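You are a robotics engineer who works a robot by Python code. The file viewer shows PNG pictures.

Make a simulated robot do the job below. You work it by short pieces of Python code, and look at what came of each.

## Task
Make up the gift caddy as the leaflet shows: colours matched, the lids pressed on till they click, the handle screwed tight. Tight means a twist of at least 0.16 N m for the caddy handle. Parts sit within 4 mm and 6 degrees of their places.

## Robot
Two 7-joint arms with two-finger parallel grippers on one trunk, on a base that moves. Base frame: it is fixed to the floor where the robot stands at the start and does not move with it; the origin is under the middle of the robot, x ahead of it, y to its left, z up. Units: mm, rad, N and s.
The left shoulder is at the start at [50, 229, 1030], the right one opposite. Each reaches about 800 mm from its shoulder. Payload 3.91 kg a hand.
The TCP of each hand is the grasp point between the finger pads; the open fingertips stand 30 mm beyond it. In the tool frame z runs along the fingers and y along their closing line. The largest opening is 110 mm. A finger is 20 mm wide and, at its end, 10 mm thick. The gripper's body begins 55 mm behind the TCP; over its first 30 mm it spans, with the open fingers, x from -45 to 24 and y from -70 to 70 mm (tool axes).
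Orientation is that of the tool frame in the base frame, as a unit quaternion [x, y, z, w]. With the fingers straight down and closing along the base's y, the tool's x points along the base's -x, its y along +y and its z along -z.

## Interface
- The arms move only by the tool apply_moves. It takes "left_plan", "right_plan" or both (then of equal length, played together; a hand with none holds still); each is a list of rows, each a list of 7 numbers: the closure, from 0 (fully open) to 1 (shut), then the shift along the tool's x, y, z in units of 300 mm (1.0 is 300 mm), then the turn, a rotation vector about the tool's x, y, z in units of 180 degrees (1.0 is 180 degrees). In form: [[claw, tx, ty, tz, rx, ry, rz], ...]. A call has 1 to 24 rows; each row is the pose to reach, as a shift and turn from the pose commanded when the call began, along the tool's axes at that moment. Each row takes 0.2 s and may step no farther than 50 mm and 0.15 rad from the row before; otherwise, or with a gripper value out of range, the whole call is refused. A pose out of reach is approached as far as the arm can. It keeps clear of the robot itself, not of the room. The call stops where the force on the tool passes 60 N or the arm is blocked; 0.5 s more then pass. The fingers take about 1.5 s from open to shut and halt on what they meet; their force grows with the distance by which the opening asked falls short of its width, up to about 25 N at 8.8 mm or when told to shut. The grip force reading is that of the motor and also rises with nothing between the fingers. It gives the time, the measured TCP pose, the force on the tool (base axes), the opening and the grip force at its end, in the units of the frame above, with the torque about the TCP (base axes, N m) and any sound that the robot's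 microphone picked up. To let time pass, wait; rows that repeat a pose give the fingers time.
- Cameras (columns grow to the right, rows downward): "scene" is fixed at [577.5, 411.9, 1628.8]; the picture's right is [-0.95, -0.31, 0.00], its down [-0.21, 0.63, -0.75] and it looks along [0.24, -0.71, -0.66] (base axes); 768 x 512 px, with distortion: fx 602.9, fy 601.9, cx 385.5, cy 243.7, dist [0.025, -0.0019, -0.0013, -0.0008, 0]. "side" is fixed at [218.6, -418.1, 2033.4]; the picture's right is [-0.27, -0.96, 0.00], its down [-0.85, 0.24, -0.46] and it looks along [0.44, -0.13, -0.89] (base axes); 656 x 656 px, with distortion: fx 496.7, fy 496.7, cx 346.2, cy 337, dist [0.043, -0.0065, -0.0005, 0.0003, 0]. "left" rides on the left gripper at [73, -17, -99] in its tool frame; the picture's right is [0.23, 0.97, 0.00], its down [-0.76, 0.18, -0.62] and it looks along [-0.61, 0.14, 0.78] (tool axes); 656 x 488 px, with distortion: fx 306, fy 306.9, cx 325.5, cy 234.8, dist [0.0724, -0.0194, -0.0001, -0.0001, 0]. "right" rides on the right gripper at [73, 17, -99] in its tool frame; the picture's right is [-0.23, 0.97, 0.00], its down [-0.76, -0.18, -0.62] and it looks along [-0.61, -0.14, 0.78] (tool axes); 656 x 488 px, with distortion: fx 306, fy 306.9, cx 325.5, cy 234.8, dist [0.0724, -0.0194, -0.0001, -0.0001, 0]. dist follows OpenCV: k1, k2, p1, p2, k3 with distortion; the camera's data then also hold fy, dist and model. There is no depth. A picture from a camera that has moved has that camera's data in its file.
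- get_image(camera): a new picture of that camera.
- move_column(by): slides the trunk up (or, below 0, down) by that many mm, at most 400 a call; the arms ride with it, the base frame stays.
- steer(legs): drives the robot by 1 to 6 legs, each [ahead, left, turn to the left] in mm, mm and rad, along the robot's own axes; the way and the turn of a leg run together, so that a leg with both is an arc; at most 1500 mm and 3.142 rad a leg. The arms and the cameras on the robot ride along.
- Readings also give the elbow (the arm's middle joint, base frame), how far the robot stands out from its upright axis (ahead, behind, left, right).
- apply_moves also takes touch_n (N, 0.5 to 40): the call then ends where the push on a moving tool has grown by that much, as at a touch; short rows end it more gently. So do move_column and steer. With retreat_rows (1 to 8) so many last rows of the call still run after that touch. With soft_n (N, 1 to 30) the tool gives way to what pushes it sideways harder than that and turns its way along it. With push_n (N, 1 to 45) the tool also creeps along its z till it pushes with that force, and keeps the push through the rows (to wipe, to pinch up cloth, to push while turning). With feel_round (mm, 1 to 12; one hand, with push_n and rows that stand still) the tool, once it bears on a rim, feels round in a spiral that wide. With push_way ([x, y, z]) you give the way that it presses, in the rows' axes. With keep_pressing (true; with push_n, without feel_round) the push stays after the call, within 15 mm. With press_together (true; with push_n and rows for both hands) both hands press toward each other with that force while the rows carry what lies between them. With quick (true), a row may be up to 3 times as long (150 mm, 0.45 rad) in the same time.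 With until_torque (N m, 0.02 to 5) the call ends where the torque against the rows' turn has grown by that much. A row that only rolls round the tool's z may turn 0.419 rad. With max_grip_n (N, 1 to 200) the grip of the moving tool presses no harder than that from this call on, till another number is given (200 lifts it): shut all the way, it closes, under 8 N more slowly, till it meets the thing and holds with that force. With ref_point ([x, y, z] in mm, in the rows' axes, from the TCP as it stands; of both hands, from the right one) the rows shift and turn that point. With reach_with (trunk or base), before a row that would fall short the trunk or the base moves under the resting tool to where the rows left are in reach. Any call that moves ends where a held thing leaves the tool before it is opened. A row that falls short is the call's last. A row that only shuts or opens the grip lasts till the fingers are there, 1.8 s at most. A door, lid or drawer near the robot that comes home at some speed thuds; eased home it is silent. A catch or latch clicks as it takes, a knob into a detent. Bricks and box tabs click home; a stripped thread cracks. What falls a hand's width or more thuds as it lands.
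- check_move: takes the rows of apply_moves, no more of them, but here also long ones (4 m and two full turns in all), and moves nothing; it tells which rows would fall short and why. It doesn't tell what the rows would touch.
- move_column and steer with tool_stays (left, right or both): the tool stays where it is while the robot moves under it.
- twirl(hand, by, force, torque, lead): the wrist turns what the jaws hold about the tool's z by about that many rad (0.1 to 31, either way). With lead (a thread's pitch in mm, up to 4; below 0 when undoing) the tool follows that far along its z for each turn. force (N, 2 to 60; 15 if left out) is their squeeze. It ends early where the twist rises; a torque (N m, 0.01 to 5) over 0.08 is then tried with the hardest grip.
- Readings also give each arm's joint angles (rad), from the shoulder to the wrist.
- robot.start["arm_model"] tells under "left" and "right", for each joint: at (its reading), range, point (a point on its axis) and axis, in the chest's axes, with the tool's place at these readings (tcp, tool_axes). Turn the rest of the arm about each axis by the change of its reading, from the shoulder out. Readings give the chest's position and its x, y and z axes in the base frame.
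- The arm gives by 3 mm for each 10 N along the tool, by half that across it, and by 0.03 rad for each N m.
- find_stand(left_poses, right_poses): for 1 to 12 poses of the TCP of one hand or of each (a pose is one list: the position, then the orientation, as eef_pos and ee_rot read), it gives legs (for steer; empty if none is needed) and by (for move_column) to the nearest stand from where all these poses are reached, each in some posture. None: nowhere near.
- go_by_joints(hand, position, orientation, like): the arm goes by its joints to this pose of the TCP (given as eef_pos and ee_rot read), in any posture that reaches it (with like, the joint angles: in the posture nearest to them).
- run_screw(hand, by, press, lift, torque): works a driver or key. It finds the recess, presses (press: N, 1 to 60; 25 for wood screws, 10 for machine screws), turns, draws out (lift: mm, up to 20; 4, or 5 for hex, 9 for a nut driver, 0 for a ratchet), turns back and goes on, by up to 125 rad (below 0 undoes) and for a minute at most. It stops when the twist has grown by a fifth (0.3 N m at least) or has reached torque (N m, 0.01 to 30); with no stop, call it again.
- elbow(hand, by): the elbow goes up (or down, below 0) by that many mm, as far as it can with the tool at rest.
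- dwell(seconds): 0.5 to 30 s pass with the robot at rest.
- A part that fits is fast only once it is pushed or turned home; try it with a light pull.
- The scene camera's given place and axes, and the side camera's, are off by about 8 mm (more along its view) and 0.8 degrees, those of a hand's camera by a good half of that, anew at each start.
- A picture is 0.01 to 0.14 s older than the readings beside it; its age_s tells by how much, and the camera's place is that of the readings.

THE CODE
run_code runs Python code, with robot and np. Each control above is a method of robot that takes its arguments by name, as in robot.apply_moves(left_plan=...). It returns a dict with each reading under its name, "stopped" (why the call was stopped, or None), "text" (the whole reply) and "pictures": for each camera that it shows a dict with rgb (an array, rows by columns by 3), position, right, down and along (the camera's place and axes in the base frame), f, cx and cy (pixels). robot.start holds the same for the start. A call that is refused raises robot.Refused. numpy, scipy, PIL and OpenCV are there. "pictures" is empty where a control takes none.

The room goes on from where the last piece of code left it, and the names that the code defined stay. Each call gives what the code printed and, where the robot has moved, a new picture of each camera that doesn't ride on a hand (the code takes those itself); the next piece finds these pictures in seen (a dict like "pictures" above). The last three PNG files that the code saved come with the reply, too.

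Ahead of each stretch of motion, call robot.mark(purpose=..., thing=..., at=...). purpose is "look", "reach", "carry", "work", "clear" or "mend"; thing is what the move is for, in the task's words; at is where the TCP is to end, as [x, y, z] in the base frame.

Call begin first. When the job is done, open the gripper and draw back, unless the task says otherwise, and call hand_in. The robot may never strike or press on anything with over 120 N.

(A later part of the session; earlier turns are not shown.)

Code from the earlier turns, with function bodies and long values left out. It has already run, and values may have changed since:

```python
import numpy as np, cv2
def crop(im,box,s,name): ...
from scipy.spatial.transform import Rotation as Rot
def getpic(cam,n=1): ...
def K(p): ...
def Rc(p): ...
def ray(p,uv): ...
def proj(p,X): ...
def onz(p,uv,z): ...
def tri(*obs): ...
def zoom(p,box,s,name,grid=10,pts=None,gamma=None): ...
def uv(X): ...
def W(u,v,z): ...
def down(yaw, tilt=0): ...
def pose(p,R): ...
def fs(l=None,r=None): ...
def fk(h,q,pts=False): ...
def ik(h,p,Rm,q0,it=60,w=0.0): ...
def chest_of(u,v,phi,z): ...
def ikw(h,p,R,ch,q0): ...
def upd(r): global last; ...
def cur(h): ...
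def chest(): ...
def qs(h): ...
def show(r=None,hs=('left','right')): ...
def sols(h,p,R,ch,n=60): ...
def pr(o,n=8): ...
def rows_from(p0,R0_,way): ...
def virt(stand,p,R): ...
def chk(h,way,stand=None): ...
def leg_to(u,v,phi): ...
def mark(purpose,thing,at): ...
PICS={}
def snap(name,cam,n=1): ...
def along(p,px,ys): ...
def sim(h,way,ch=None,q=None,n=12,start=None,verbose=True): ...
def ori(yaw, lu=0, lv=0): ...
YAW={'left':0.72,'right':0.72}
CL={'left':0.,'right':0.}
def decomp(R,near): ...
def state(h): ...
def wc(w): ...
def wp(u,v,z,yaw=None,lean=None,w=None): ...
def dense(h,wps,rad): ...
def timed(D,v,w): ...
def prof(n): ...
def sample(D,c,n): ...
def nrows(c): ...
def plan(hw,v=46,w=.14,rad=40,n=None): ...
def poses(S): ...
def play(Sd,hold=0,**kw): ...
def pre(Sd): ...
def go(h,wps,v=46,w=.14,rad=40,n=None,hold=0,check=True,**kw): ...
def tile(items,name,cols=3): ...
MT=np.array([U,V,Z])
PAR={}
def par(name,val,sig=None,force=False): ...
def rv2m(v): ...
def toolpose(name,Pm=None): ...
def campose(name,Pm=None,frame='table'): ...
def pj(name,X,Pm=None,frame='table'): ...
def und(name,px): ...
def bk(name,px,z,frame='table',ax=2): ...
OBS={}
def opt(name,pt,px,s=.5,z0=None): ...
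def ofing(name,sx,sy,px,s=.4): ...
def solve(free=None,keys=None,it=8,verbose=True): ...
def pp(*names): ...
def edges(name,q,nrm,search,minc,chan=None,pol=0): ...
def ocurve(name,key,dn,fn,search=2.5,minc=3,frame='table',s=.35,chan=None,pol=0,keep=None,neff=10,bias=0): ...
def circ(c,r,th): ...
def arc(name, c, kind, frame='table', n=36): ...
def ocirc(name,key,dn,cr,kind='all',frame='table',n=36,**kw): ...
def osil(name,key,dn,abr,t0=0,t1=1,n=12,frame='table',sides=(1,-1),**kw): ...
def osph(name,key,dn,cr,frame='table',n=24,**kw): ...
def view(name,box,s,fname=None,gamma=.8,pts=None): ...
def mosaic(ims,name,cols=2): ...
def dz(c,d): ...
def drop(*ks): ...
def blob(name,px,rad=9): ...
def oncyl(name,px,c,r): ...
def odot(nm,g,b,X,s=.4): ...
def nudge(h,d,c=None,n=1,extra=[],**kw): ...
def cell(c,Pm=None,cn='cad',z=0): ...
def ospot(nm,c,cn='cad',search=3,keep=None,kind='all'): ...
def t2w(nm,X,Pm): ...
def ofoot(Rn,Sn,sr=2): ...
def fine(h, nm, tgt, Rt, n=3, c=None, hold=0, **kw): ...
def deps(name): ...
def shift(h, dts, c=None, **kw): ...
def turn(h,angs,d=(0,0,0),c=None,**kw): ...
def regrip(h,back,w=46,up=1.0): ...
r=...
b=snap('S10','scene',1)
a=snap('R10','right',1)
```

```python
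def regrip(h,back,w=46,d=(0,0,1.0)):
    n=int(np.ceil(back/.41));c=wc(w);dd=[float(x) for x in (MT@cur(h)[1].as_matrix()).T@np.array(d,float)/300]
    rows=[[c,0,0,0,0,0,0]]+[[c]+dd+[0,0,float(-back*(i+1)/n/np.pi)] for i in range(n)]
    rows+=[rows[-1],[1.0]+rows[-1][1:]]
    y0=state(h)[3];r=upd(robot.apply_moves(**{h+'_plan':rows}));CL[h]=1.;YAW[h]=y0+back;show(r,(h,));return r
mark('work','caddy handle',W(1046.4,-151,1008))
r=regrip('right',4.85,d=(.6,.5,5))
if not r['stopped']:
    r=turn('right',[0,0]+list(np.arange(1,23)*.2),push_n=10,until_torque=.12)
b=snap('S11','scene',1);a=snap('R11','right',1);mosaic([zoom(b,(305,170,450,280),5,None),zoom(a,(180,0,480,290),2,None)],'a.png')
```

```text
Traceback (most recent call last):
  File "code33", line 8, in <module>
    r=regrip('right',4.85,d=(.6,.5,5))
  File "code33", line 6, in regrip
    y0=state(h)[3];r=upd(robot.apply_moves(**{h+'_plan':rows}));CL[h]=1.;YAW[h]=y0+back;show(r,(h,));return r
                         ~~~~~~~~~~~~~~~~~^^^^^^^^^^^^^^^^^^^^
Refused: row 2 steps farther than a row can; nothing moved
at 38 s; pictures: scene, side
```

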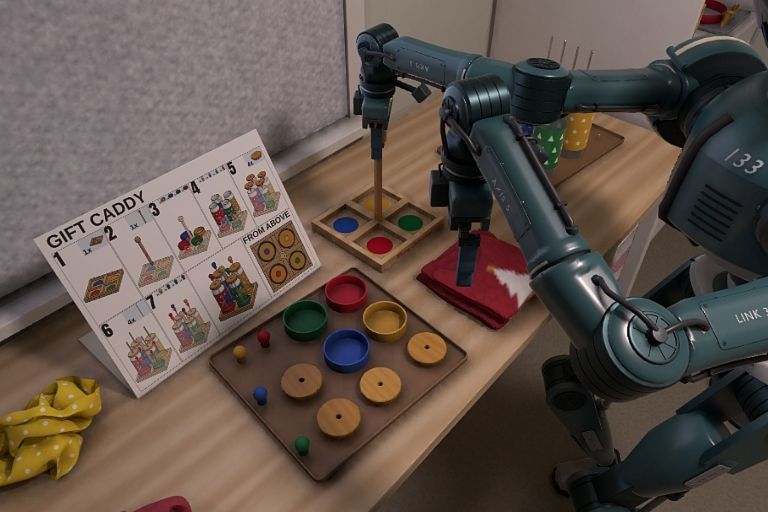

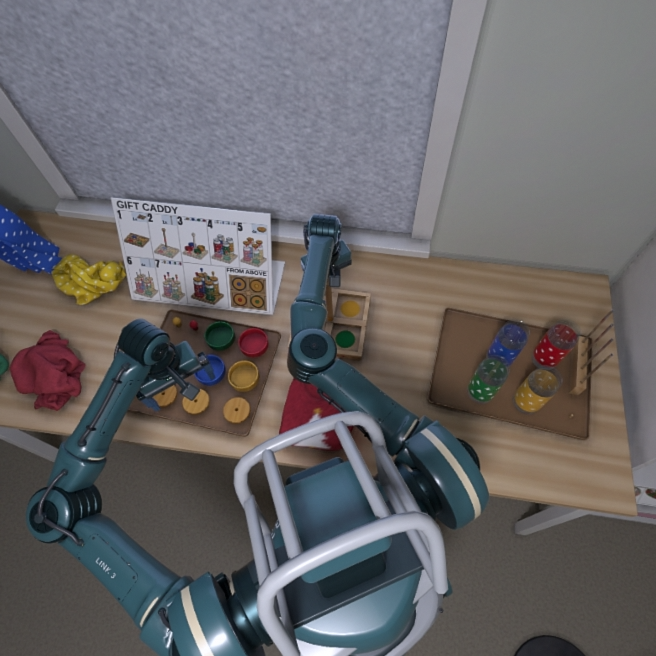

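```python
def regrip(h,back,w=46,d=(0,0,1.0)):
    n=int(np.ceil((back-.14)/.41));c=wc(w);dd=[float(x) for x in (MT@cur(h)[1].as_matrix()).T@np.array(d,float)/300]
    rows=[[c,0,0,0,0,0,0]]+[[c]+dd+[0,0,float(-a/np.pi)] for a in np.linspace(.14,back,n+1)]
    rows+=[rows[-1],[1.0]+rows[-1][1:]]
    y0=state(h)[3];r=upd(robot.apply_moves(**{h+'_plan':rows}));CL[h]=1.;YAW[h]=y0+back;show(r,(h,));return r
mark('work','caddy handle',W(1046.4,-151,1008))
r=regrip('right',4.85,d=(.6,.5,5))
if not r['stopped']:
    r=turn('right',[0,0]+list(np.arange(1,23)*.2),push_n=10,until_torque=.12)
b=snap('S11','scene',1);a=snap('R11','right',1);mosaic([zoom(b,(305,170,450,280),5,None),zoom(a,(180,0,480,290),2,None)],'a.png')
```

```text
stopped: None
  > right joints allow a turn about the tool's z of: [5.236, -0.873]
right uvz [1045.1 -151.8 1006.8] z [ 0.002  0.002 -1.   ] x [-0.687  0.727 -0.   ] w 32.8 gf 25.1 F [ 0.9  0.8 -0.2] T [ 0.01 -0.01 -0.06] 
    q [1.857, -0.325, 2.018, 1.087, 1.164, 1.396, -2.272] elb [ 750. -184. 1239.]
base [ 401.4 -301. ] 0.722 chest z 1161.9 t 42.2
stopped: None
  > right joints allow a turn about the tool's z of: [0.873, -5.061]
right uvz [1045.6 -152.1 1005.5] z [ 0.007  0.001 -1.   ] x [-0.483 -0.876 -0.004] w 32.6 gf 24.7 F [ 1.8 -0.9 10.3] T [-0.04  0.1   0.05] 
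    q [1.695, -0.368, 1.7, 1.082, 1.429, 1.546, 2.091] elb [ 746. -178. 1197.]
base [ 401.4 -301. ] 0.722 chest z 1162.2 t 47.5
yaw 1.067 turned 4.403
at 47 s; pictures: scene, side, a.png
```

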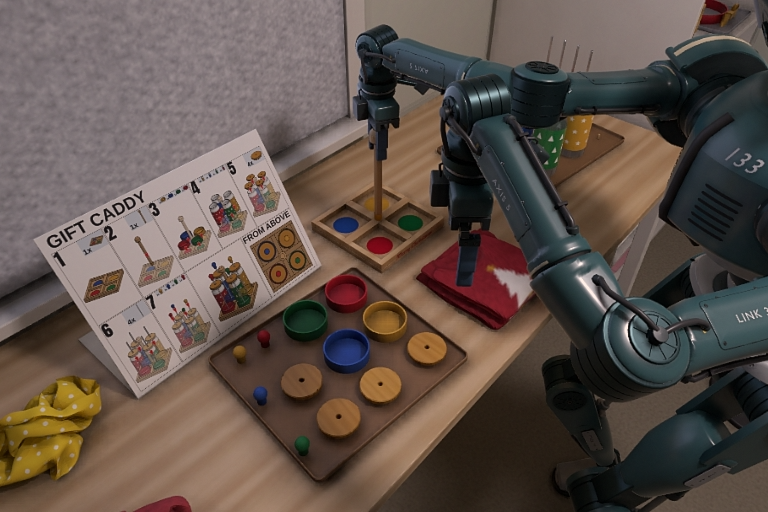

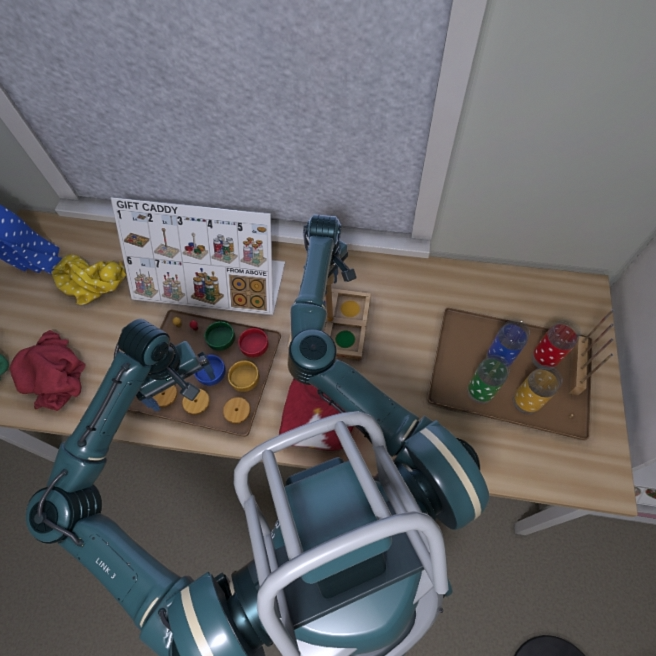

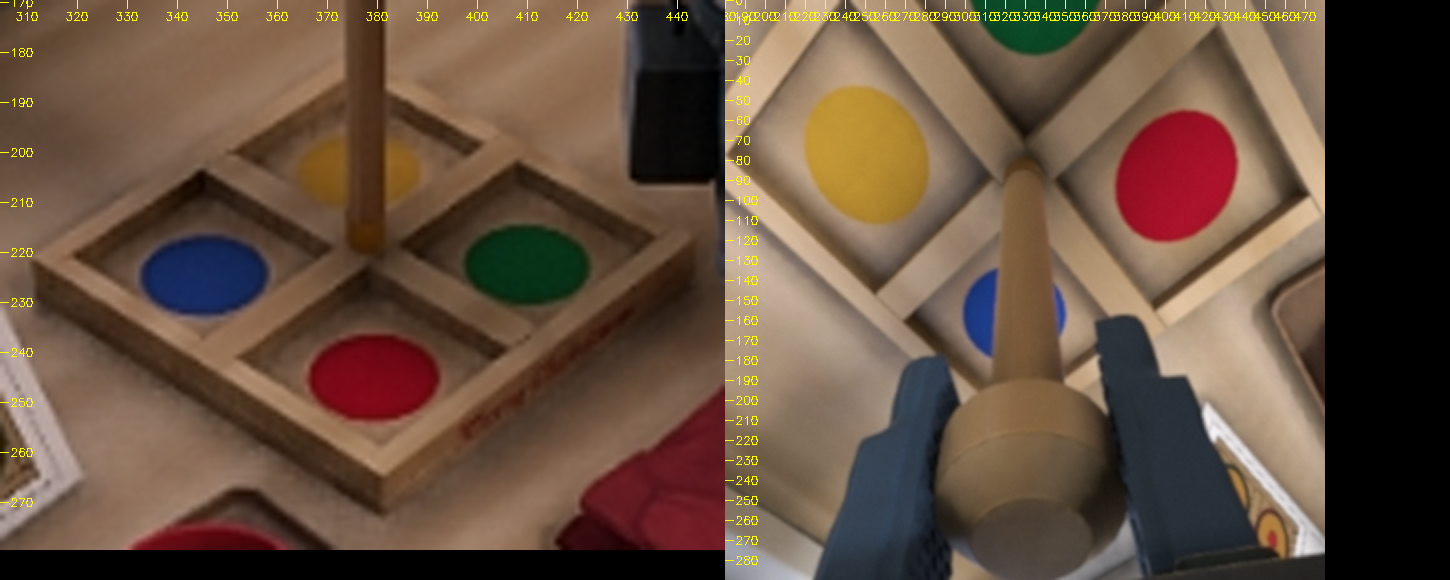

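```python
mark('work','caddy handle',W(1046.4,-151,1006))
r=regrip('right',4.3,d=(.4,.2,5))
if not r['stopped']:
    r=turn('right',[0,0]+list(np.arange(1,23)*.19),push_n=10,until_torque=.12)
b=snap('S12','scene',1);a=snap('R12','right',1);mosaic([zoom(b,(305,170,450,280),5,None),zoom(a,(180,0,480,290),2,None)],'a.png')
```

```text
stopped: None
  > right joints allow a turn about the tool's z of: [5.061, -0.873]
right uvz [1045.8 -152.2 1005.6] z [-0.002  0.    -1.   ] x [-0.613  0.79   0.002] w 32.6 gf 24.9 F [-1.1 -0.2  0.1] T [ 0.03 -0.03  0.02] 
    q [1.806, -0.34, 1.915, 1.079, 1.25, 1.45, -2.187] elb [ 748. -182. 1224.]
base [ 401.3 -301. ] 0.722 chest z 1161.1 t 52.5
stopped: None
  > right joints allow a turn about the tool's z of: [1.047, -5.061]
right uvz [1046.5 -151.  1003.3] z [ 0.008  0.003 -1.   ] x [-0.371 -0.929 -0.006] w 32.6 gf 25.3 F [-1.1 -0.5  9.6] T [0.14 0.02 0.01] 
    q [1.679, -0.368, 1.67, 1.082, 1.456, 1.56, 1.965] elb [ 746. -176. 1194.]
base [ 401.3 -301. ] 0.722 chest z 1161.1 t 57.9
yaw 1.191 turned 4.181
at 58 s; pictures: scene, side, a.png
```

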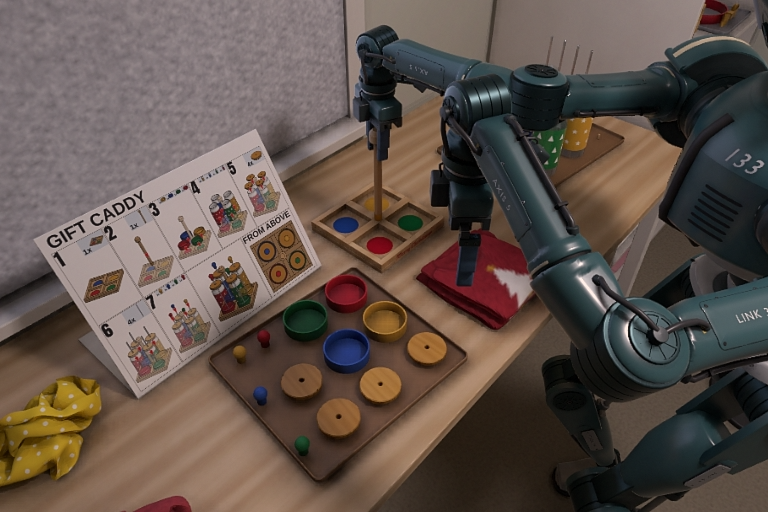

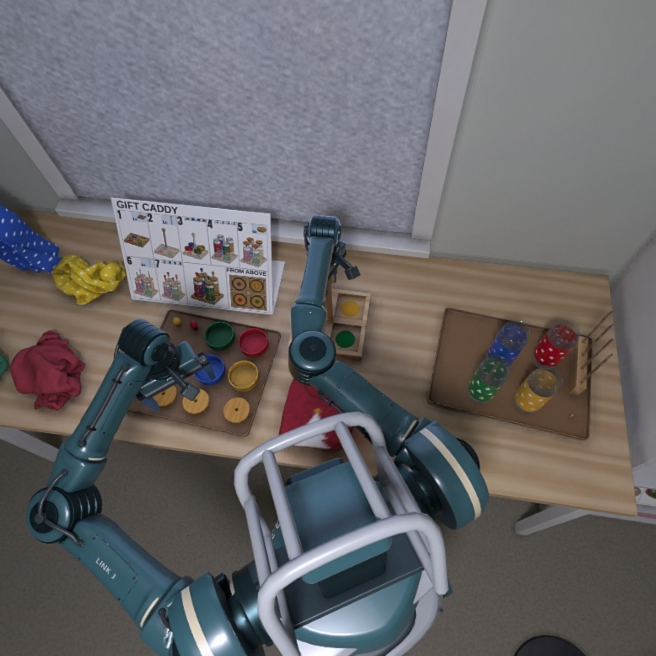

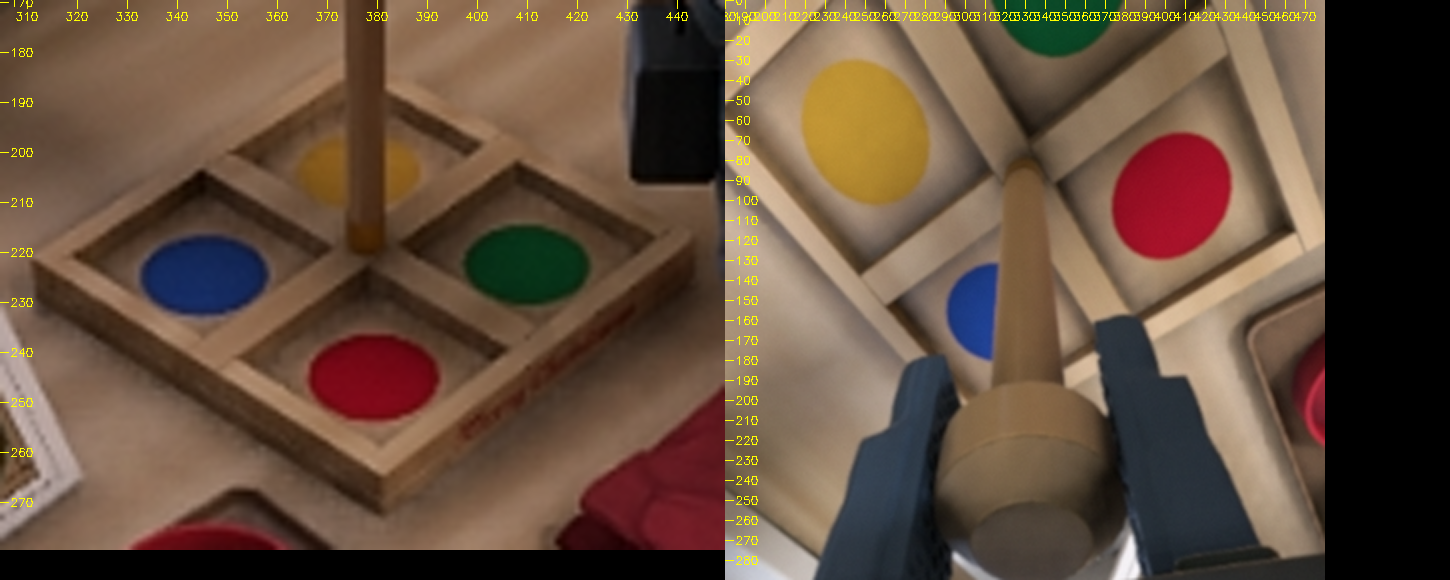

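```python
for nm in('R11','R12'):
    deps(nm);par('kt'+nm,[.4,0,-24],[1,1,5])
    for it in range(3):
        for c_ in 'YRG': ospot(nm,c_,search=4 if it==0 else 2)
        ocirc(nm,'k0',['kt'+nm,'hs'],lambda Pm,nm=nm:(Pm['kt'+nm],Pm['hs'][0]),(-120,120),frame='tool',search=5 if it==0 else 2,minc=1.5)
        solve(verbose=it==2)
for nm in('R9','R10','R11','R12'):print(nm,PAR['kt'+nm].round(1),t2w(nm,PAR['kt'+nm],PAR).round(1),PAR['pose_'+nm].round(1))
pp('cad','cam_right')
for nm in('S8','S9','S10','S11','S12'):
    im=PICS[nm]['rgb'].astype(float)[208:224,376:380].mean(1);b_=im[:,2]/im[:,0];w_=np.clip(.36-b_,0,1);print(nm,(w_*np.arange(208,224)).sum()/w_.sum())
# wall geometry: inner half a0,a1, outer, height
par('cw',[8,92,103,12],[3,3,3,3])
for px,(sa,sb),(ia,ib) in [((375.3,184.3),(1,-1),(1,1)),((319,220.2),(1,1),(1,1)),((436,217),(-1,-1),(1,1)),((377.9,222.6),(-1,1),(0,0)),((384,218.3),(-1,-1),(0,0)),((371.3,219),(1,1),(0,0)),((344.8,203.5),(1,1),(1,0)),((407.8,201.8),(-1,-1),(0,1)),((351.2,199.6),(1,-1),(1,0)),((401.6,198.2),(1,-1),(0,1)),((406.7,239.2),(-1,1),(1,0)),((351.4,240.7),(-1,1),(0,1)),((381,264.6),(-1,1),(2,2)),((310.6,221.4),(1,1),(2,2)),((443.8,217),(-1,-1),(2,2))]:
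    OBS[('S0','cw',px)]=(['cam_scene','cad','cw'],lambda Pm,px=px,sa=sa,sb=sb,ia=ia,ib=ib:(pj('S0',cell((sa*Pm['cw'][ia],sb*Pm['cw'][ib]),Pm,z=Pm['cw'][3]),Pm)-px)/.5)
solve();pp('cw','cad');print(bk('S0',(380.6,272.5),778))
```

```text
rms 0.56 worst [(('R5', 'f0'), np.float64(2.7)), (('R2', 'knob'), np.float64(2.0)), (('R5', 'k0'), np.float64(1.9)), (('R2', 'k1'), np.float64(1.7)), (('R10', 'k0'), np.float64(1.6)), (('R3', 'k0'), np.float64(1.6))]
rms 0.56 worst [(('R5', 'f0'), np.float64(2.7)), (('R2', 'knob'), np.float64(2.0)), (('R5', 'k0'), np.float64(1.9)), (('R2', 'k1'), np.float64(1.7)), (('R3', 'k0'), np.float64(1.6)), (('R10', 'k0'), np.float64(1.6))]
R9 [ -0.1  -0.1 -18.3] [1045.9 -150.6 1030.6] [ 0.1  0.4 -0.5  0.5 -0.1  0.6]
R10 [ -1.1  -0.1 -22.3] [1046.4 -150.6 1028.8] [-0.  -0.2  0.4  0.2  0.2 -1. ]
R11 [  0.4   0.1 -25.1] [1045.4 -151.2 1029.4] [ 0.6  0.5 -0.3  0.6 -0.2 -0.1]
R12 [  0.2  -0.  -25.5] [1045.9 -151.1 1028.6] [-0.5 -0.1  0.2  0.3  0.7 -0.8]
cad [1046.34 -151.07  790.8    -7.31] +- [0.27 0.25 0.66 0.88]
cam_right [-2.38  0.21  4.82 -0.76  0.17  1.62] +- [0.13 0.27 0.49 0.98 0.76 0.72]
S8 215.72370703019917
S9 216.24924326909394
S10 216.73218942452075
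S11 216.43308528217585
S12 217.43737383815383
rms 0.56 worst [(('R5', 'f0'), np.float64(2.7)), (('R2', 'knob'), np.float64(2.0)), (('R5', 'k0'), np.float64(1.9)), (('R2', 'k1'), np.float64(1.7)), (('R3', 'k0'), np.float64(1.6)), (('R10', 'k0'), np.float64(1.6))]
cw [  9.49  90.2  102.42  13.21] +- [0.37 0.4  0.49 0.4 ]
cad [1046.34 -151.07  790.81   -7.3 ] +- [0.27 0.25 0.66 0.87]
[947.67038484 -51.01179705 778.        ]
at 58 s; pictures: none, as the robot has not moved
```

```python
mark('work','caddy handle',W(1046.4,-151,1006))
r=regrip('right',4.3,d=(0,0,7))
if not r['stopped']:
    r=turn('right',[0,0]+list(np.arange(1,23)*.21),push_n=10,until_torque=.12)
b=snap('S13','scene',1);a=snap('R13','right',1);mosaic([zoom(b,(305,170,450,280),5,None),zoom(a,(180,0,480,290),2,None)],'a.png')
```

```text
stopped: None
  > right joints allow a turn about the tool's z of: [5.236, -0.698]
right uvz [1046.2 -151.2 1003.8] z [ 0.004  0.001 -1.   ] x [-0.702  0.712 -0.002] w 32.5 gf 25.1 F [-0.7  0.4  1. ] T [-0.04 -0.04 -0.03] 
    q [1.751, -0.36, 1.812, 1.087, 1.339, 1.492, -2.325] elb [ 748. -178. 1213.]
base [ 401.4 -301. ] 0.722 chest z 1162.1 t 63.2
stopped: None
  > right joints allow a turn about the tool's z of: [0.698, -5.236]
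right uvz [1044.9 -151.  1003.2] z [ 0.006 -0.001 -1.   ] x [-0.646 -0.764 -0.003] w 32.5 gf 25.4 F [-0.4  0.6 10.5] T [-0.07  0.17  0.04] 
    q [1.648, -0.374, 1.616, 1.086, 1.497, 1.583, 2.285] elb [ 747. -173. 1186.]
base [ 401.4 -301. ] 0.722 chest z 1163.2 t 68.5
yaw 0.869 turned 4.622
at 68 s; pictures: scene, side, a.png
```

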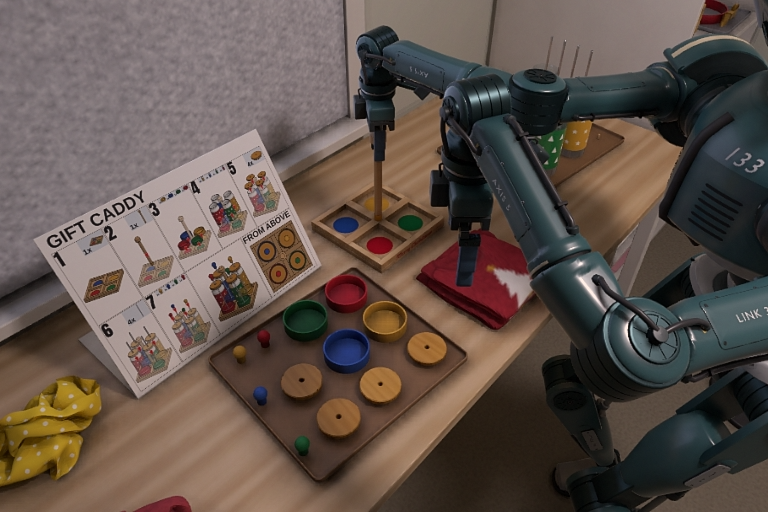

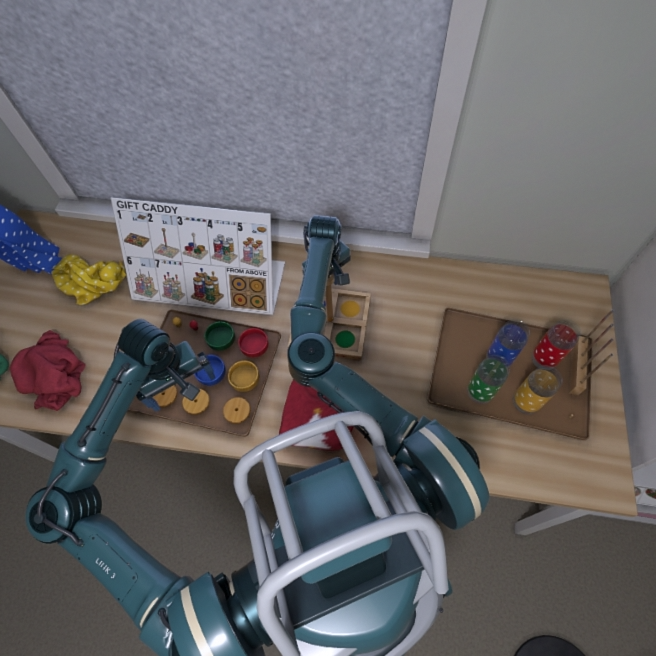

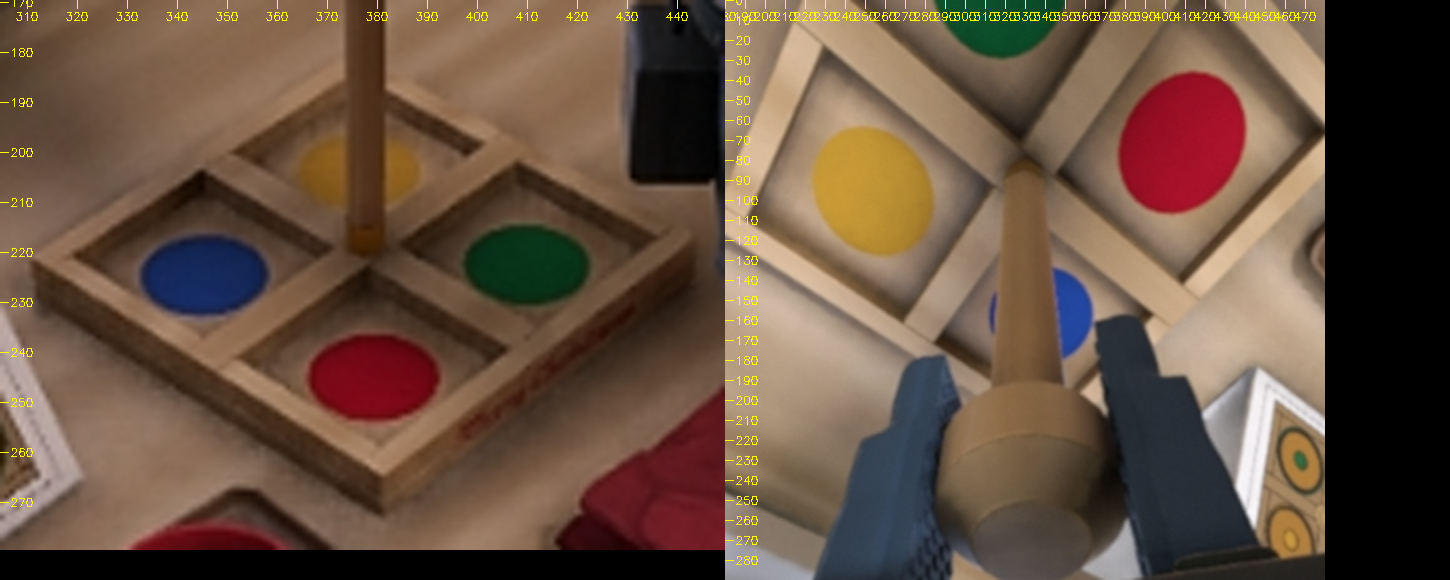

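```python
snap('S13','scene',4)
for nm in('S7','S8','S9','S10','S11','S12','S13'):
    im=PICS[nm]['rgb'].astype(float)[204:226,375:381].mean(1);b_=im[:,2]/im[:,0];ref=b_[:3].mean();lo=b_.min();i=np.argmax(b_<(ref+lo)/2)
    top=204+i-1+(b_[i-1]-(ref+lo)/2)/(b_[i-1]-b_[i]);print(nm,round(top,2))
tile([(PICS[n],(366,205,390,229),14,5,.7) for n in('S8','S9','S10','S11','S12','S13')],'a.png')
print(pj('S13',[[1046.34-8.5*.66,-151+8.5*.75,z] for z in(804,805,811,820,827)]))
```

```text
S7 208.73
S8 212.82
S9 213.46
S10 213.87
S11 214.02
S12 214.45
S13 214.62
[[377.46699412 221.24742893]
 [377.46638032 220.89167868]
 [377.46267413 218.74945977]
 [377.45703887 215.51111241]
 [377.45259184 212.97139542]]
at 68 s; pictures: a.png
```

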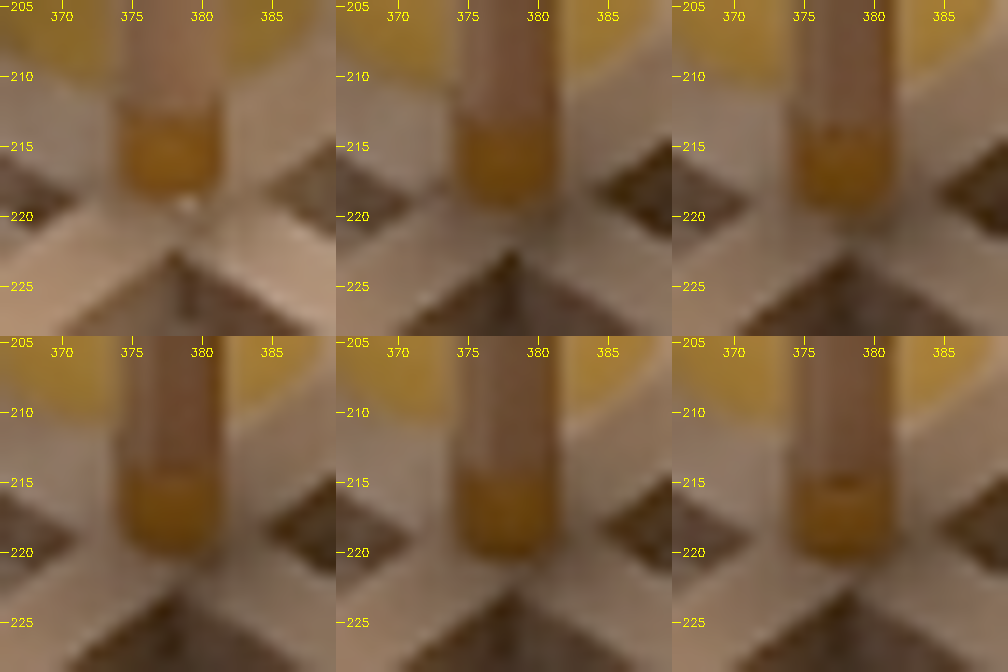

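```python
mark('work','caddy handle',W(1046.4,-151,1004))
r=regrip('right',3.9,d=(0,0,6))
if not r['stopped']:
    r=turn('right',[0,0]+list(np.arange(1,23)*.17),push_n=12,until_torque=.12)
b=snap('S14','scene',1);a=snap('R14','right',1);mosaic([zoom(b,(305,170,450,280),5,None),zoom(a,(180,0,480,290),2,None)],'a.png')
```

```text
stopped: None
  > right joints allow a turn about the tool's z of: [4.538, -1.396]
right uvz [1044.9 -151.2 1003.6] z [ 0.001  0.002 -1.   ] x [-0.058  0.998  0.002] w 32.5 gf 25.3 F [ 1.  -0.9  0. ] T [-0.04  0.01 -0.01] 
    q [1.702, -0.37, 1.709, 1.087, 1.422, 1.546, -1.616] elb [ 746. -177. 1196.]
base [ 401.4 -301.1] 0.722 chest z 1160.7 t 72.9
stopped: stopped in row 16 (right hand): the torque grew by the amount asked; the commanded pose is now the measured one
  > right joints allow a turn about the tool's z of: [2.618, -3.316]
  > stopped in row 16 (right hand): the torque grew by the amount asked; the commanded pose is now the measured one
right uvz [1045.  -151.1 1002.6] z [ 0.002  0.    -1.   ] x [ 0.929 -0.37   0.002] w 32.5 gf 24.6 F [-1.6 -1.5  1.9] T [ 0.01  0.11 -0.16] 
    q [1.66, -0.374, 1.634, 1.086, 1.482, 1.58, 0.393] elb [ 745. -176. 1185.]
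base [ 401.3 -301. ] 0.722 chest z 1161.0 t 76.5
yaw 2.762 turned 2.008
at 76 s; pictures: scene, side, a.png
```

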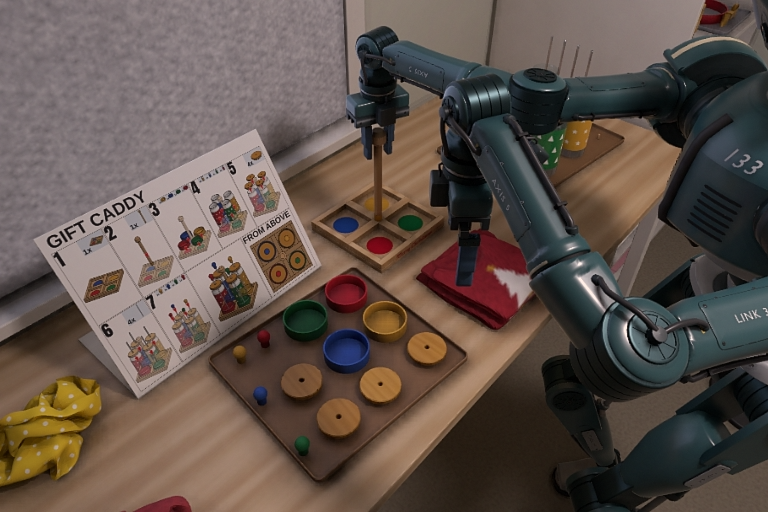

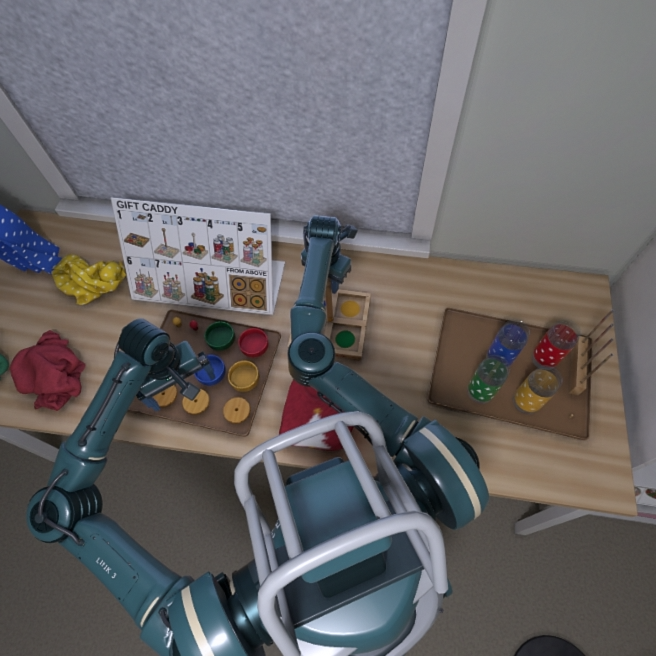

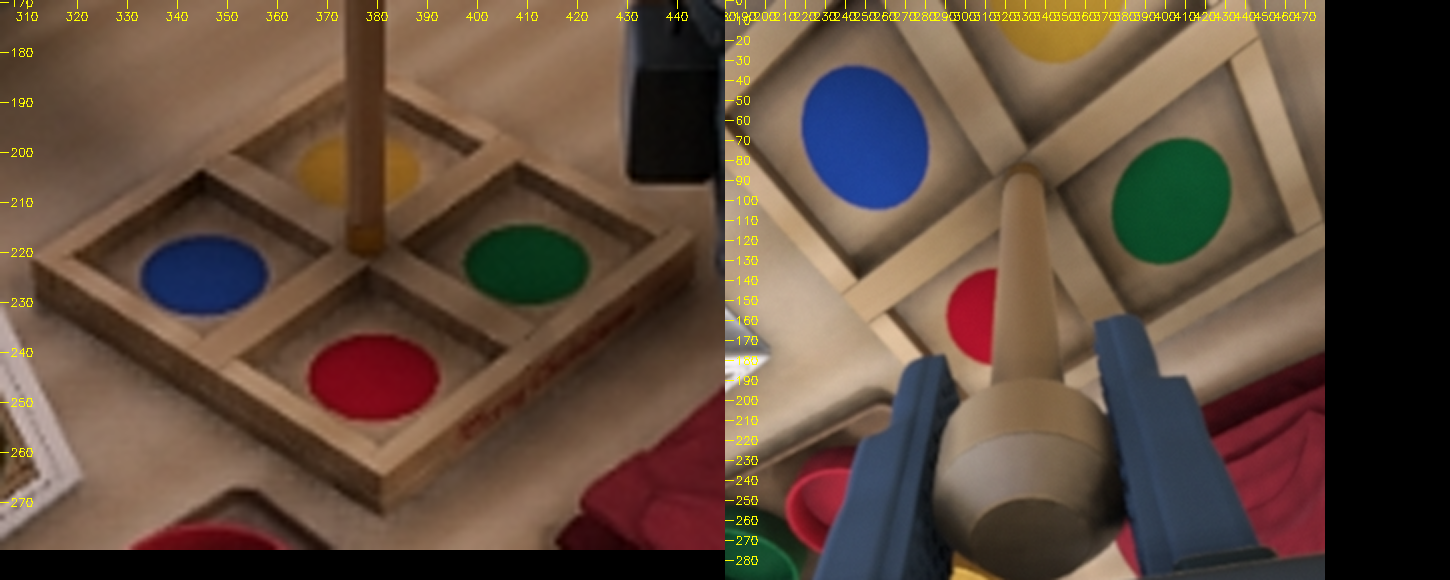

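```python
mark('work','caddy handle',W(1046,-151,1002.6))
r=turn('right',[0,0,0,.015,.03,.045,.06,.06,.06,.06],push_n=12,until_torque=.42)
```

```text
stopped: None
  > right joints allow a turn about the tool's z of: [2.443, -3.491]
right uvz [1045.2 -151.2 1002.4] z [ 0.012 -0.    -1.   ] x [ 0.91  -0.414  0.011] w 32.5 gf 24.5 F [-2.2 -1.3 12. ] T [-0.12 -0.02  0.17] 
    q [1.656, -0.374, 1.63, 1.087, 1.487, 1.573, 0.44] elb [ 745. -175. 1184.]
base [ 401.4 -301. ] 0.722 chest z 1159.5 t 78.6
yaw 2.715 turned 0.048
at 79 s; pictures: scene, side
```

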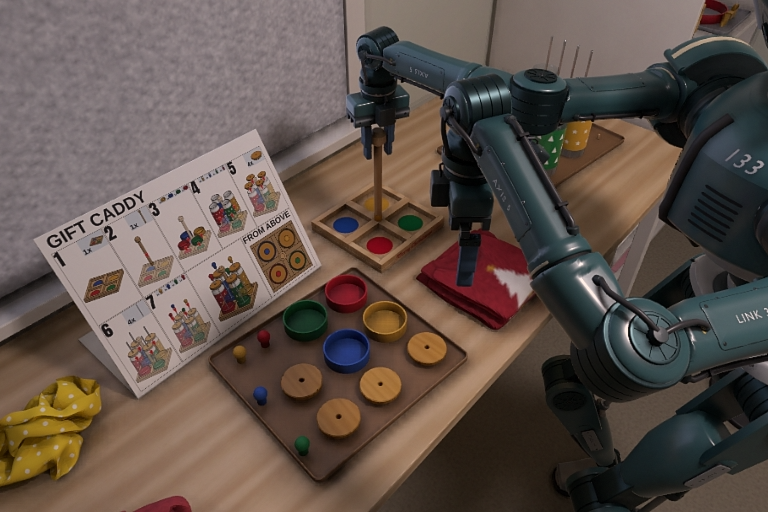

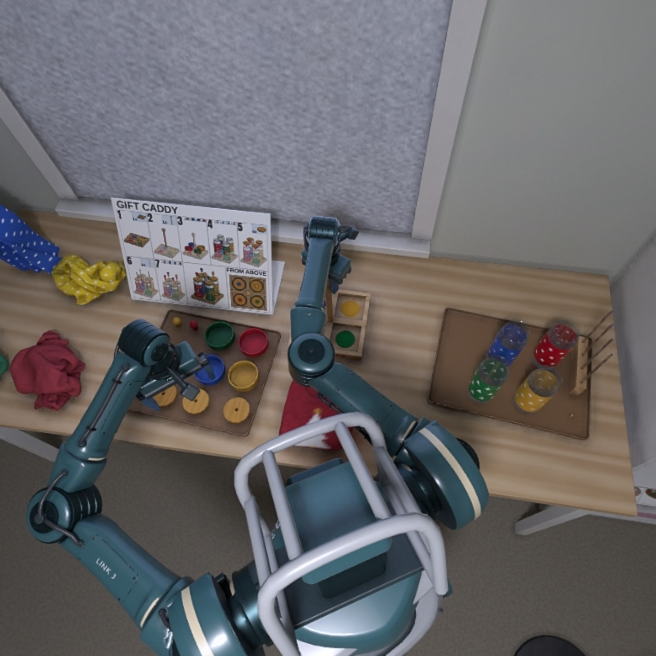

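```python
r=turn('right',list(np.arange(1,13)*.012)+[.144]*3,push_n=12,until_torque=.14)
a=snap('R15','right',1);b=snap('S15','scene',1)
mosaic([zoom(PICS['R14'],(220,60,440,300),3,None),zoom(a,(220,60,440,300),3,None),zoom(b,(305,170,450,280),4,None)],'a.png',3)
```

```text
stopped: None
  > right joints allow a turn about the tool's z of: [2.269, -3.491]
right uvz [1046.5 -150.2 1001.5] z [ 0.01  -0.001 -1.   ] x [ 0.841 -0.541  0.009] w 32.5 gf 24.7 F [-0.7 -0.6 12. ] T [-0.09 -0.06  0.26] 
    q [1.653, -0.374, 1.627, 1.086, 1.489, 1.574, 0.583] elb [ 745. -175. 1184.]
base [ 401.4 -301. ] 0.722 chest z 1159.5 t 82.6
yaw 2.57 turned 0.145
at 83 s; pictures: scene, side, a.png
```

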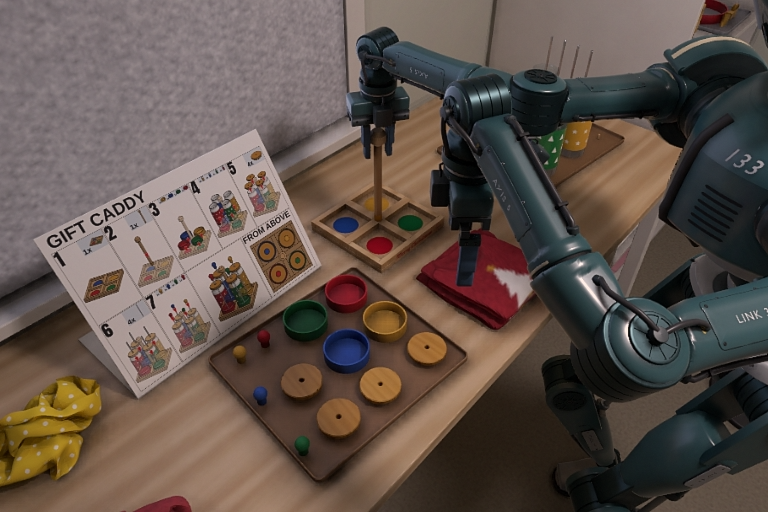

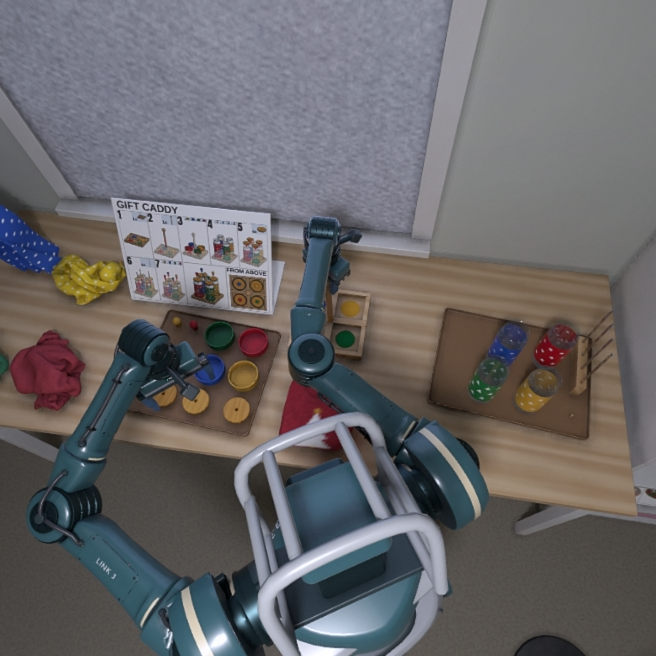

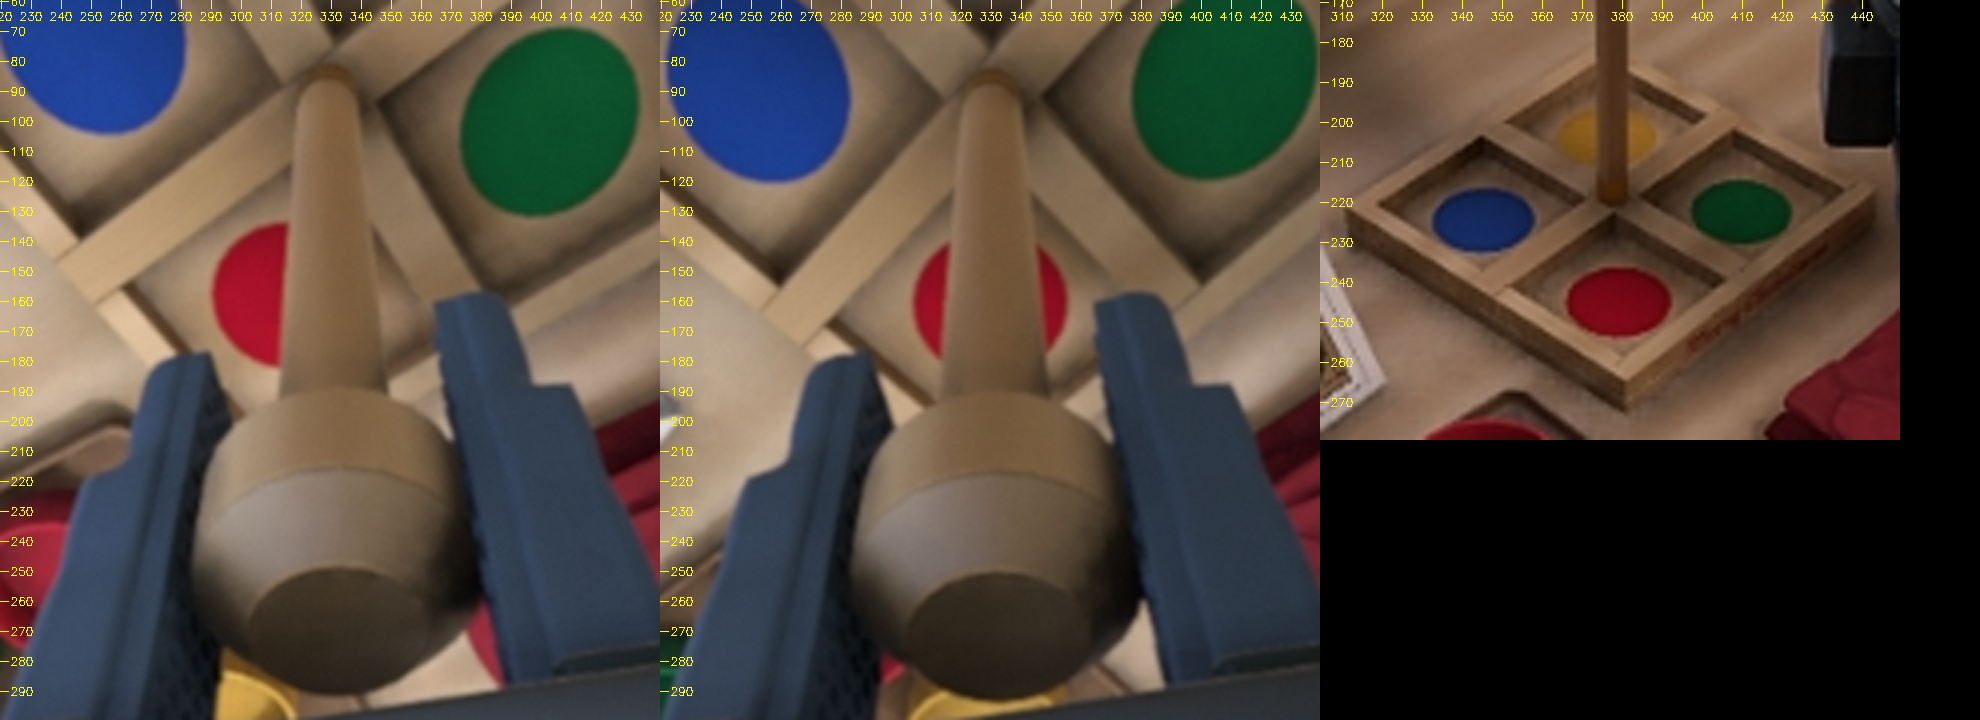

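```python
for nm in('R13','R14'):
    deps(nm)
    for it in range(2):
        for c_ in ('YRG' if nm=='R13' else 'BYG'): ospot(nm,c_,search=4 if it==0 else 2)
        solve(verbose=False)
pp('cad','bg','br','by','bb','lid1','lid2','lid3','lid4','tg','tb','ty','tr','tray_a','tray_b','tray_c','tray_d')
print('edge',bk('D0',[(0,427),(200,454),(400,481),(636,513)],778).round(),bk('R5',[(60,135),(130,222),(200,308)],778).round())
print('leaflet',bk('D0',[(273,314),(131,299)],778).round())
for n_,a,b in[('lt1',(255.5,129),(270.5,213)),('lt2',(34,238),(111,197))]:
    par(n_,bk('S0',a,1040));opt('S0',n_,a,1);opt('D0',n_,b,1)
solve(free=['lt1','lt2']);pp('lt1','lt2')
for z in(700,740,780,820): print('thigh',z,bk('R5',[(122,217),(82,167),(52,310)],z).round())
```

```text
cad [1046.07 -150.91  791.01   -6.7 ] +- [0.23 0.22 0.64 0.85]
bg [955.48 147.07 805.2 ] +- [2.71 1.87 3.85]
br [946.88  49.56 805.74] +- [2.67 2.04 3.84]
by [844.36  53.05 807.15] +- [2.29 1.99 3.72]
bb [849.78 148.08 806.02] +- [2.31 1.82 3.73]
lid1 [748.97  49.36 799.91] +- [0.66 0.51 1.53]
lid2 [758.67 160.69 799.54] +- [0.7  0.61 1.38]
lid3 [766.51 250.18 799.85] +- [0.73 0.69 1.33]
lid4 [861.13 241.84 799.64] +- [0.81 0.68 1.34]
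tg [771.5  322.06 806.75] +- [0.77 0.75 1.31]
tb [887.54 306.94 807.29] +- [0.85 0.75 1.32]
ty [979.53 276.69 805.71] +- [1.26 0.85 1.79]
tr [975.39 227.08 805.5 ] +- [0.95 0.68 1.35]
tray_a [1017.86  315.8   791.01] +- [4.51 2.37 5.98]
tray_b [991.01 -17.58 788.94] +- [4.29 3.3  5.96]
tray_c [689.28   9.26 789.3 ] +- [2.72 2.98 5.39]
tray_d [718.15 341.78 790.12] +- [2.77 2.09 5.48]
edge [[ 630.  640.  778.]
 [ 628.  117.  778.]
 [ 631. -389.  778.]
 [ 638. -945.  778.]] [[ 642. -233.  778.]
 [ 640. -385.  778.]
 [ 642. -625.  778.]]
leaflet [[1053.   19.  778.]
 [1046.  442.  778.]]
rms 0.2 worst [(('D0', 'lt1'), np.float64(0.3)), (('S0', 'lt1'), np.float64(0.2)), (('D0', 'lt2'), np.float64(0.1)), (('S0', 'lt2'), np.float64(0.0))]
lt1 [1200.91   19.08 1040.89] +- [3.2  1.92 2.83]
lt2 [1193.15  437.21 1044.49] +- [3.25 1.2  2.67]
thigh 700 [[ 561. -412.  700.]
 [ 564. -303.  700.]
 [ 220. -622.  700.]]
thigh 740 [[ 598. -392.  740.]
 [ 601. -291.  740.]
 [ 284. -586.  740.]]
thigh 780 [[ 636. -372.  780.]
 [ 638. -280.  780.]
 [ 348. -549.  780.]]
thigh 820 [[ 673. -352.  820.]
 [ 675. -268.  820.]
 [ 412. -513.  820.]]
at 83 s; pictures: none, as the robot has not moved
```

```python
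def lean_x(yaw,a): return (a*np.cos(yaw+np.pi),a*np.sin(yaw+np.pi))
def lo(yaw,a): return ori(yaw,*lean_x(yaw,a))
KN=np.array([1046,-151,1010.])
def segd(p,a,b):
    t=np.clip((p-a)@(b-a)/((b-a)@(b-a)),0,1);return np.linalg.norm(p-a-t*(b-a))
def dense_way(h,way,y0=None):
    # way: (u,v,z,yaw,lean) ; split big turns
    out=[];y=YAW[h] if y0 is None else y0;prev=None
    for u,v,z,yaw,a in way:
        k=int(abs(yaw-y)//2)+1
        for i in range(1,k+1):
            s=i/k;pv=np.array([u,v,z,yaw,a],float) if prev is None else prev+(np.array([u,v,z,yaw,a])-prev)*s
            out.append((W(*pv[:3]),lo(y+(yaw-y)*s,pv[4])))
        y=yaw;prev=np.array([u,v,z,yaw,a],float)
    return out
A=.17
cyc={'Y':[(844,52,900,.785,A),(844,52,826,.785,A),(860,20,960,.785,A),(930,-220,960,1.5,A),(1070,-270,940,2.0,A),(1096,-201,836,2.0,A)],
'B':[(850,148,900,-.785,A),(850,148,826,-.785,A),(870,120,940,-.785,A),(1097,-70,920,-2.2,A),(1097,-101,836,-2.2,A)],
'G':[(955,147,900,.785,A),(955,147,826,.785,A),(930,100,940,.785,A),(920,-200,920,.785,A),(996,-201,836,.785,A)],
'R':[(947,50,900,-.785,A),(947,50,826,-.785,A),(947,30,900,-.785,A),(996,-101,836,-.785,A)]}
for s in[(420,-260,-.6,1160),(420,-260,-.45,1160),(420,-200,-.5,1200),(420,-260,-.6,1230)]:
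    print('==',s)
    ch=chest_of(*s);c0,Rm0=chest();M=ch[1]@Rm0.T;p0,Ra=cur('left');start=(ch[0]+M@(p0-c0),Rot.from_matrix(M)*Ra)
    for k,wy in cyc.items():
        way=dense_way('left',wy,s[2]);o=sim('left',way,ch,start=start,verbose=False)
        qq=np.array([x[0] for x in o]);Ps=o[-1][1]
        print(k,chk('left',way,s)['text'][:150]);print('   pick',o[1][0].round(2),uv(o[1][1][3]).round(),'place',qq[-1].round(2),uv(Ps[3]).round(),'clear',round(segd(KN,uv(Ps[3]),uv(Ps[5]))-50))
```

```text
== (420, -260, -0.6, 1160)
Y every row is in reach
   pick [ 0.99  2.   -1.79  2.24  1.03 -0.88  1.86] [ 675.  194. 1218.] place [ 1.11  0.81 -1.17  1.02  1.22 -1.61  2.76] [ 880.  -40. 1066.] clear -16
B every row is in reach
   pick [ 1.22  2.21 -1.98  1.9   1.69 -0.71 -0.63] [ 603.  207. 1211.] place [ 1.12  1.15 -1.35  1.08  1.68 -1.34 -1.72] [ 855.   53. 1101.] clear 51
G every row is in reach
   pick [ 1.03  1.89 -1.71  1.69  1.47 -0.84  1.27] [ 704.  188. 1198.] place [ 1.02  1.11 -1.3   1.74  1.14 -1.46  2.03] [ 854.   46. 1083.] clear 48
R every row is in reach
   pick [ 0.95  1.86 -1.62  1.83  1.63 -0.74 -0.25] [ 715.  183. 1199.] place [ 0.98  1.5  -1.4   1.82  1.39 -1.01  0.17] [ 795.  134. 1140.] clear 54
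== (420, -260, -0.45, 1160)
Y every row is in reach
   pick [ 0.9   1.79 -1.57  2.2   1.07 -1.    1.85] [ 665.  217. 1189.] place [ 1.21  0.52 -1.23  0.75  1.16 -1.6   2.65] [ 861.  -67. 1067.] clear -8
B every row is in reach
   pick [ 1.02  1.98 -1.76  1.89  1.68 -0.7  -0.52] [ 609.  228. 1212.] place [ 1.15  0.86 -1.24  0.89  1.52 -1.44 -1.77] [ 842.   37. 1077.] clear 49
G every row is in reach
   pick [ 0.94  1.68 -1.49  1.65  1.41 -0.97  1.3 ] [ 690.  209. 1170.] place [ 1.07  0.86 -1.3   1.59  1.09 -1.53  1.95] [ 835.   41. 1061.] clear 50
R every row is in reach
   pick [ 0.88  1.64 -1.4   1.78  1.54 -0.88 -0.2 ] [ 700.  204. 1164.] place [ 0.98  1.24 -1.28  1.71  1.33 -1.16  0.14] [ 780.  139. 1100.] clear 54
== (420, -200, -0.5, 1200)
Y every row is in reach
   pick [ 0.78  1.62 -1.55  2.19  0.91 -1.03  2.12] [ 726.  248. 1197.] place [ 1.19  0.36 -1.24  0.5   1.15 -1.5   2.63] [ 861.  -76. 1096.] clear -1
B every row is in reach
   pick [ 0.86  1.88 -1.76  1.97  1.44 -0.52 -0.17] [ 666.  270. 1247.] place [ 1.1   0.78 -1.26  0.85  1.51 -1.35 -1.7 ] [ 856.   57. 1099.] clear 51
G every row is in reach
   pick [ 0.85  1.61 -1.51  1.71  1.28 -0.9   1.54] [ 728.  247. 1197.] place [ 1.05  0.74 -1.34  1.46  1.05 -1.47  2.02] [ 853.   45. 1082.] clear 48
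R every row is in reach
   pick [ 0.8   1.55 -1.42  1.81  1.38 -0.81  0.03] [ 740.  239. 1184.] place [ 0.94  1.14 -1.32  1.66  1.23 -1.11  0.27] [ 812.  158. 1116.] clear 54
== (420, -260, -0.6, 1230)
Y every row is in reach
   pick [ 0.82  1.79 -1.84  2.09  0.83 -0.71  2.1 ] [ 731.  176. 1260.] place [ 1.05  0.72 -1.26  0.84  1.24 -1.44  2.7 ] [ 876.  -63. 1113.] clear 0
B every row is in reach
   pick [ 1.08  1.97 -2.14  1.76  1.83 -0.39 -0.67] [ 674.  197. 1271.] place [ 1.05  1.04 -1.44  0.91  1.74 -1.19 -1.81] [ 861.   28. 1145.] clear 50
G every row is in reach
   pick [ 0.87  1.72 -1.78  1.56  1.48 -0.62  1.34] [ 746.  169. 1245.] place [ 0.96  1.04 -1.41  1.61  1.08 -1.29  2.04] [ 855.   31. 1132.] clear 50
R every row is in reach
   pick [ 0.8   1.7  -1.67  1.7   1.62 -0.54 -0.24] [ 753.  165. 1242.] place [ 0.89  1.39 -1.47  1.69  1.33 -0.85  0.19] [ 810.  116. 1184.] clear 54
at 83 s; pictures: scene, side
```

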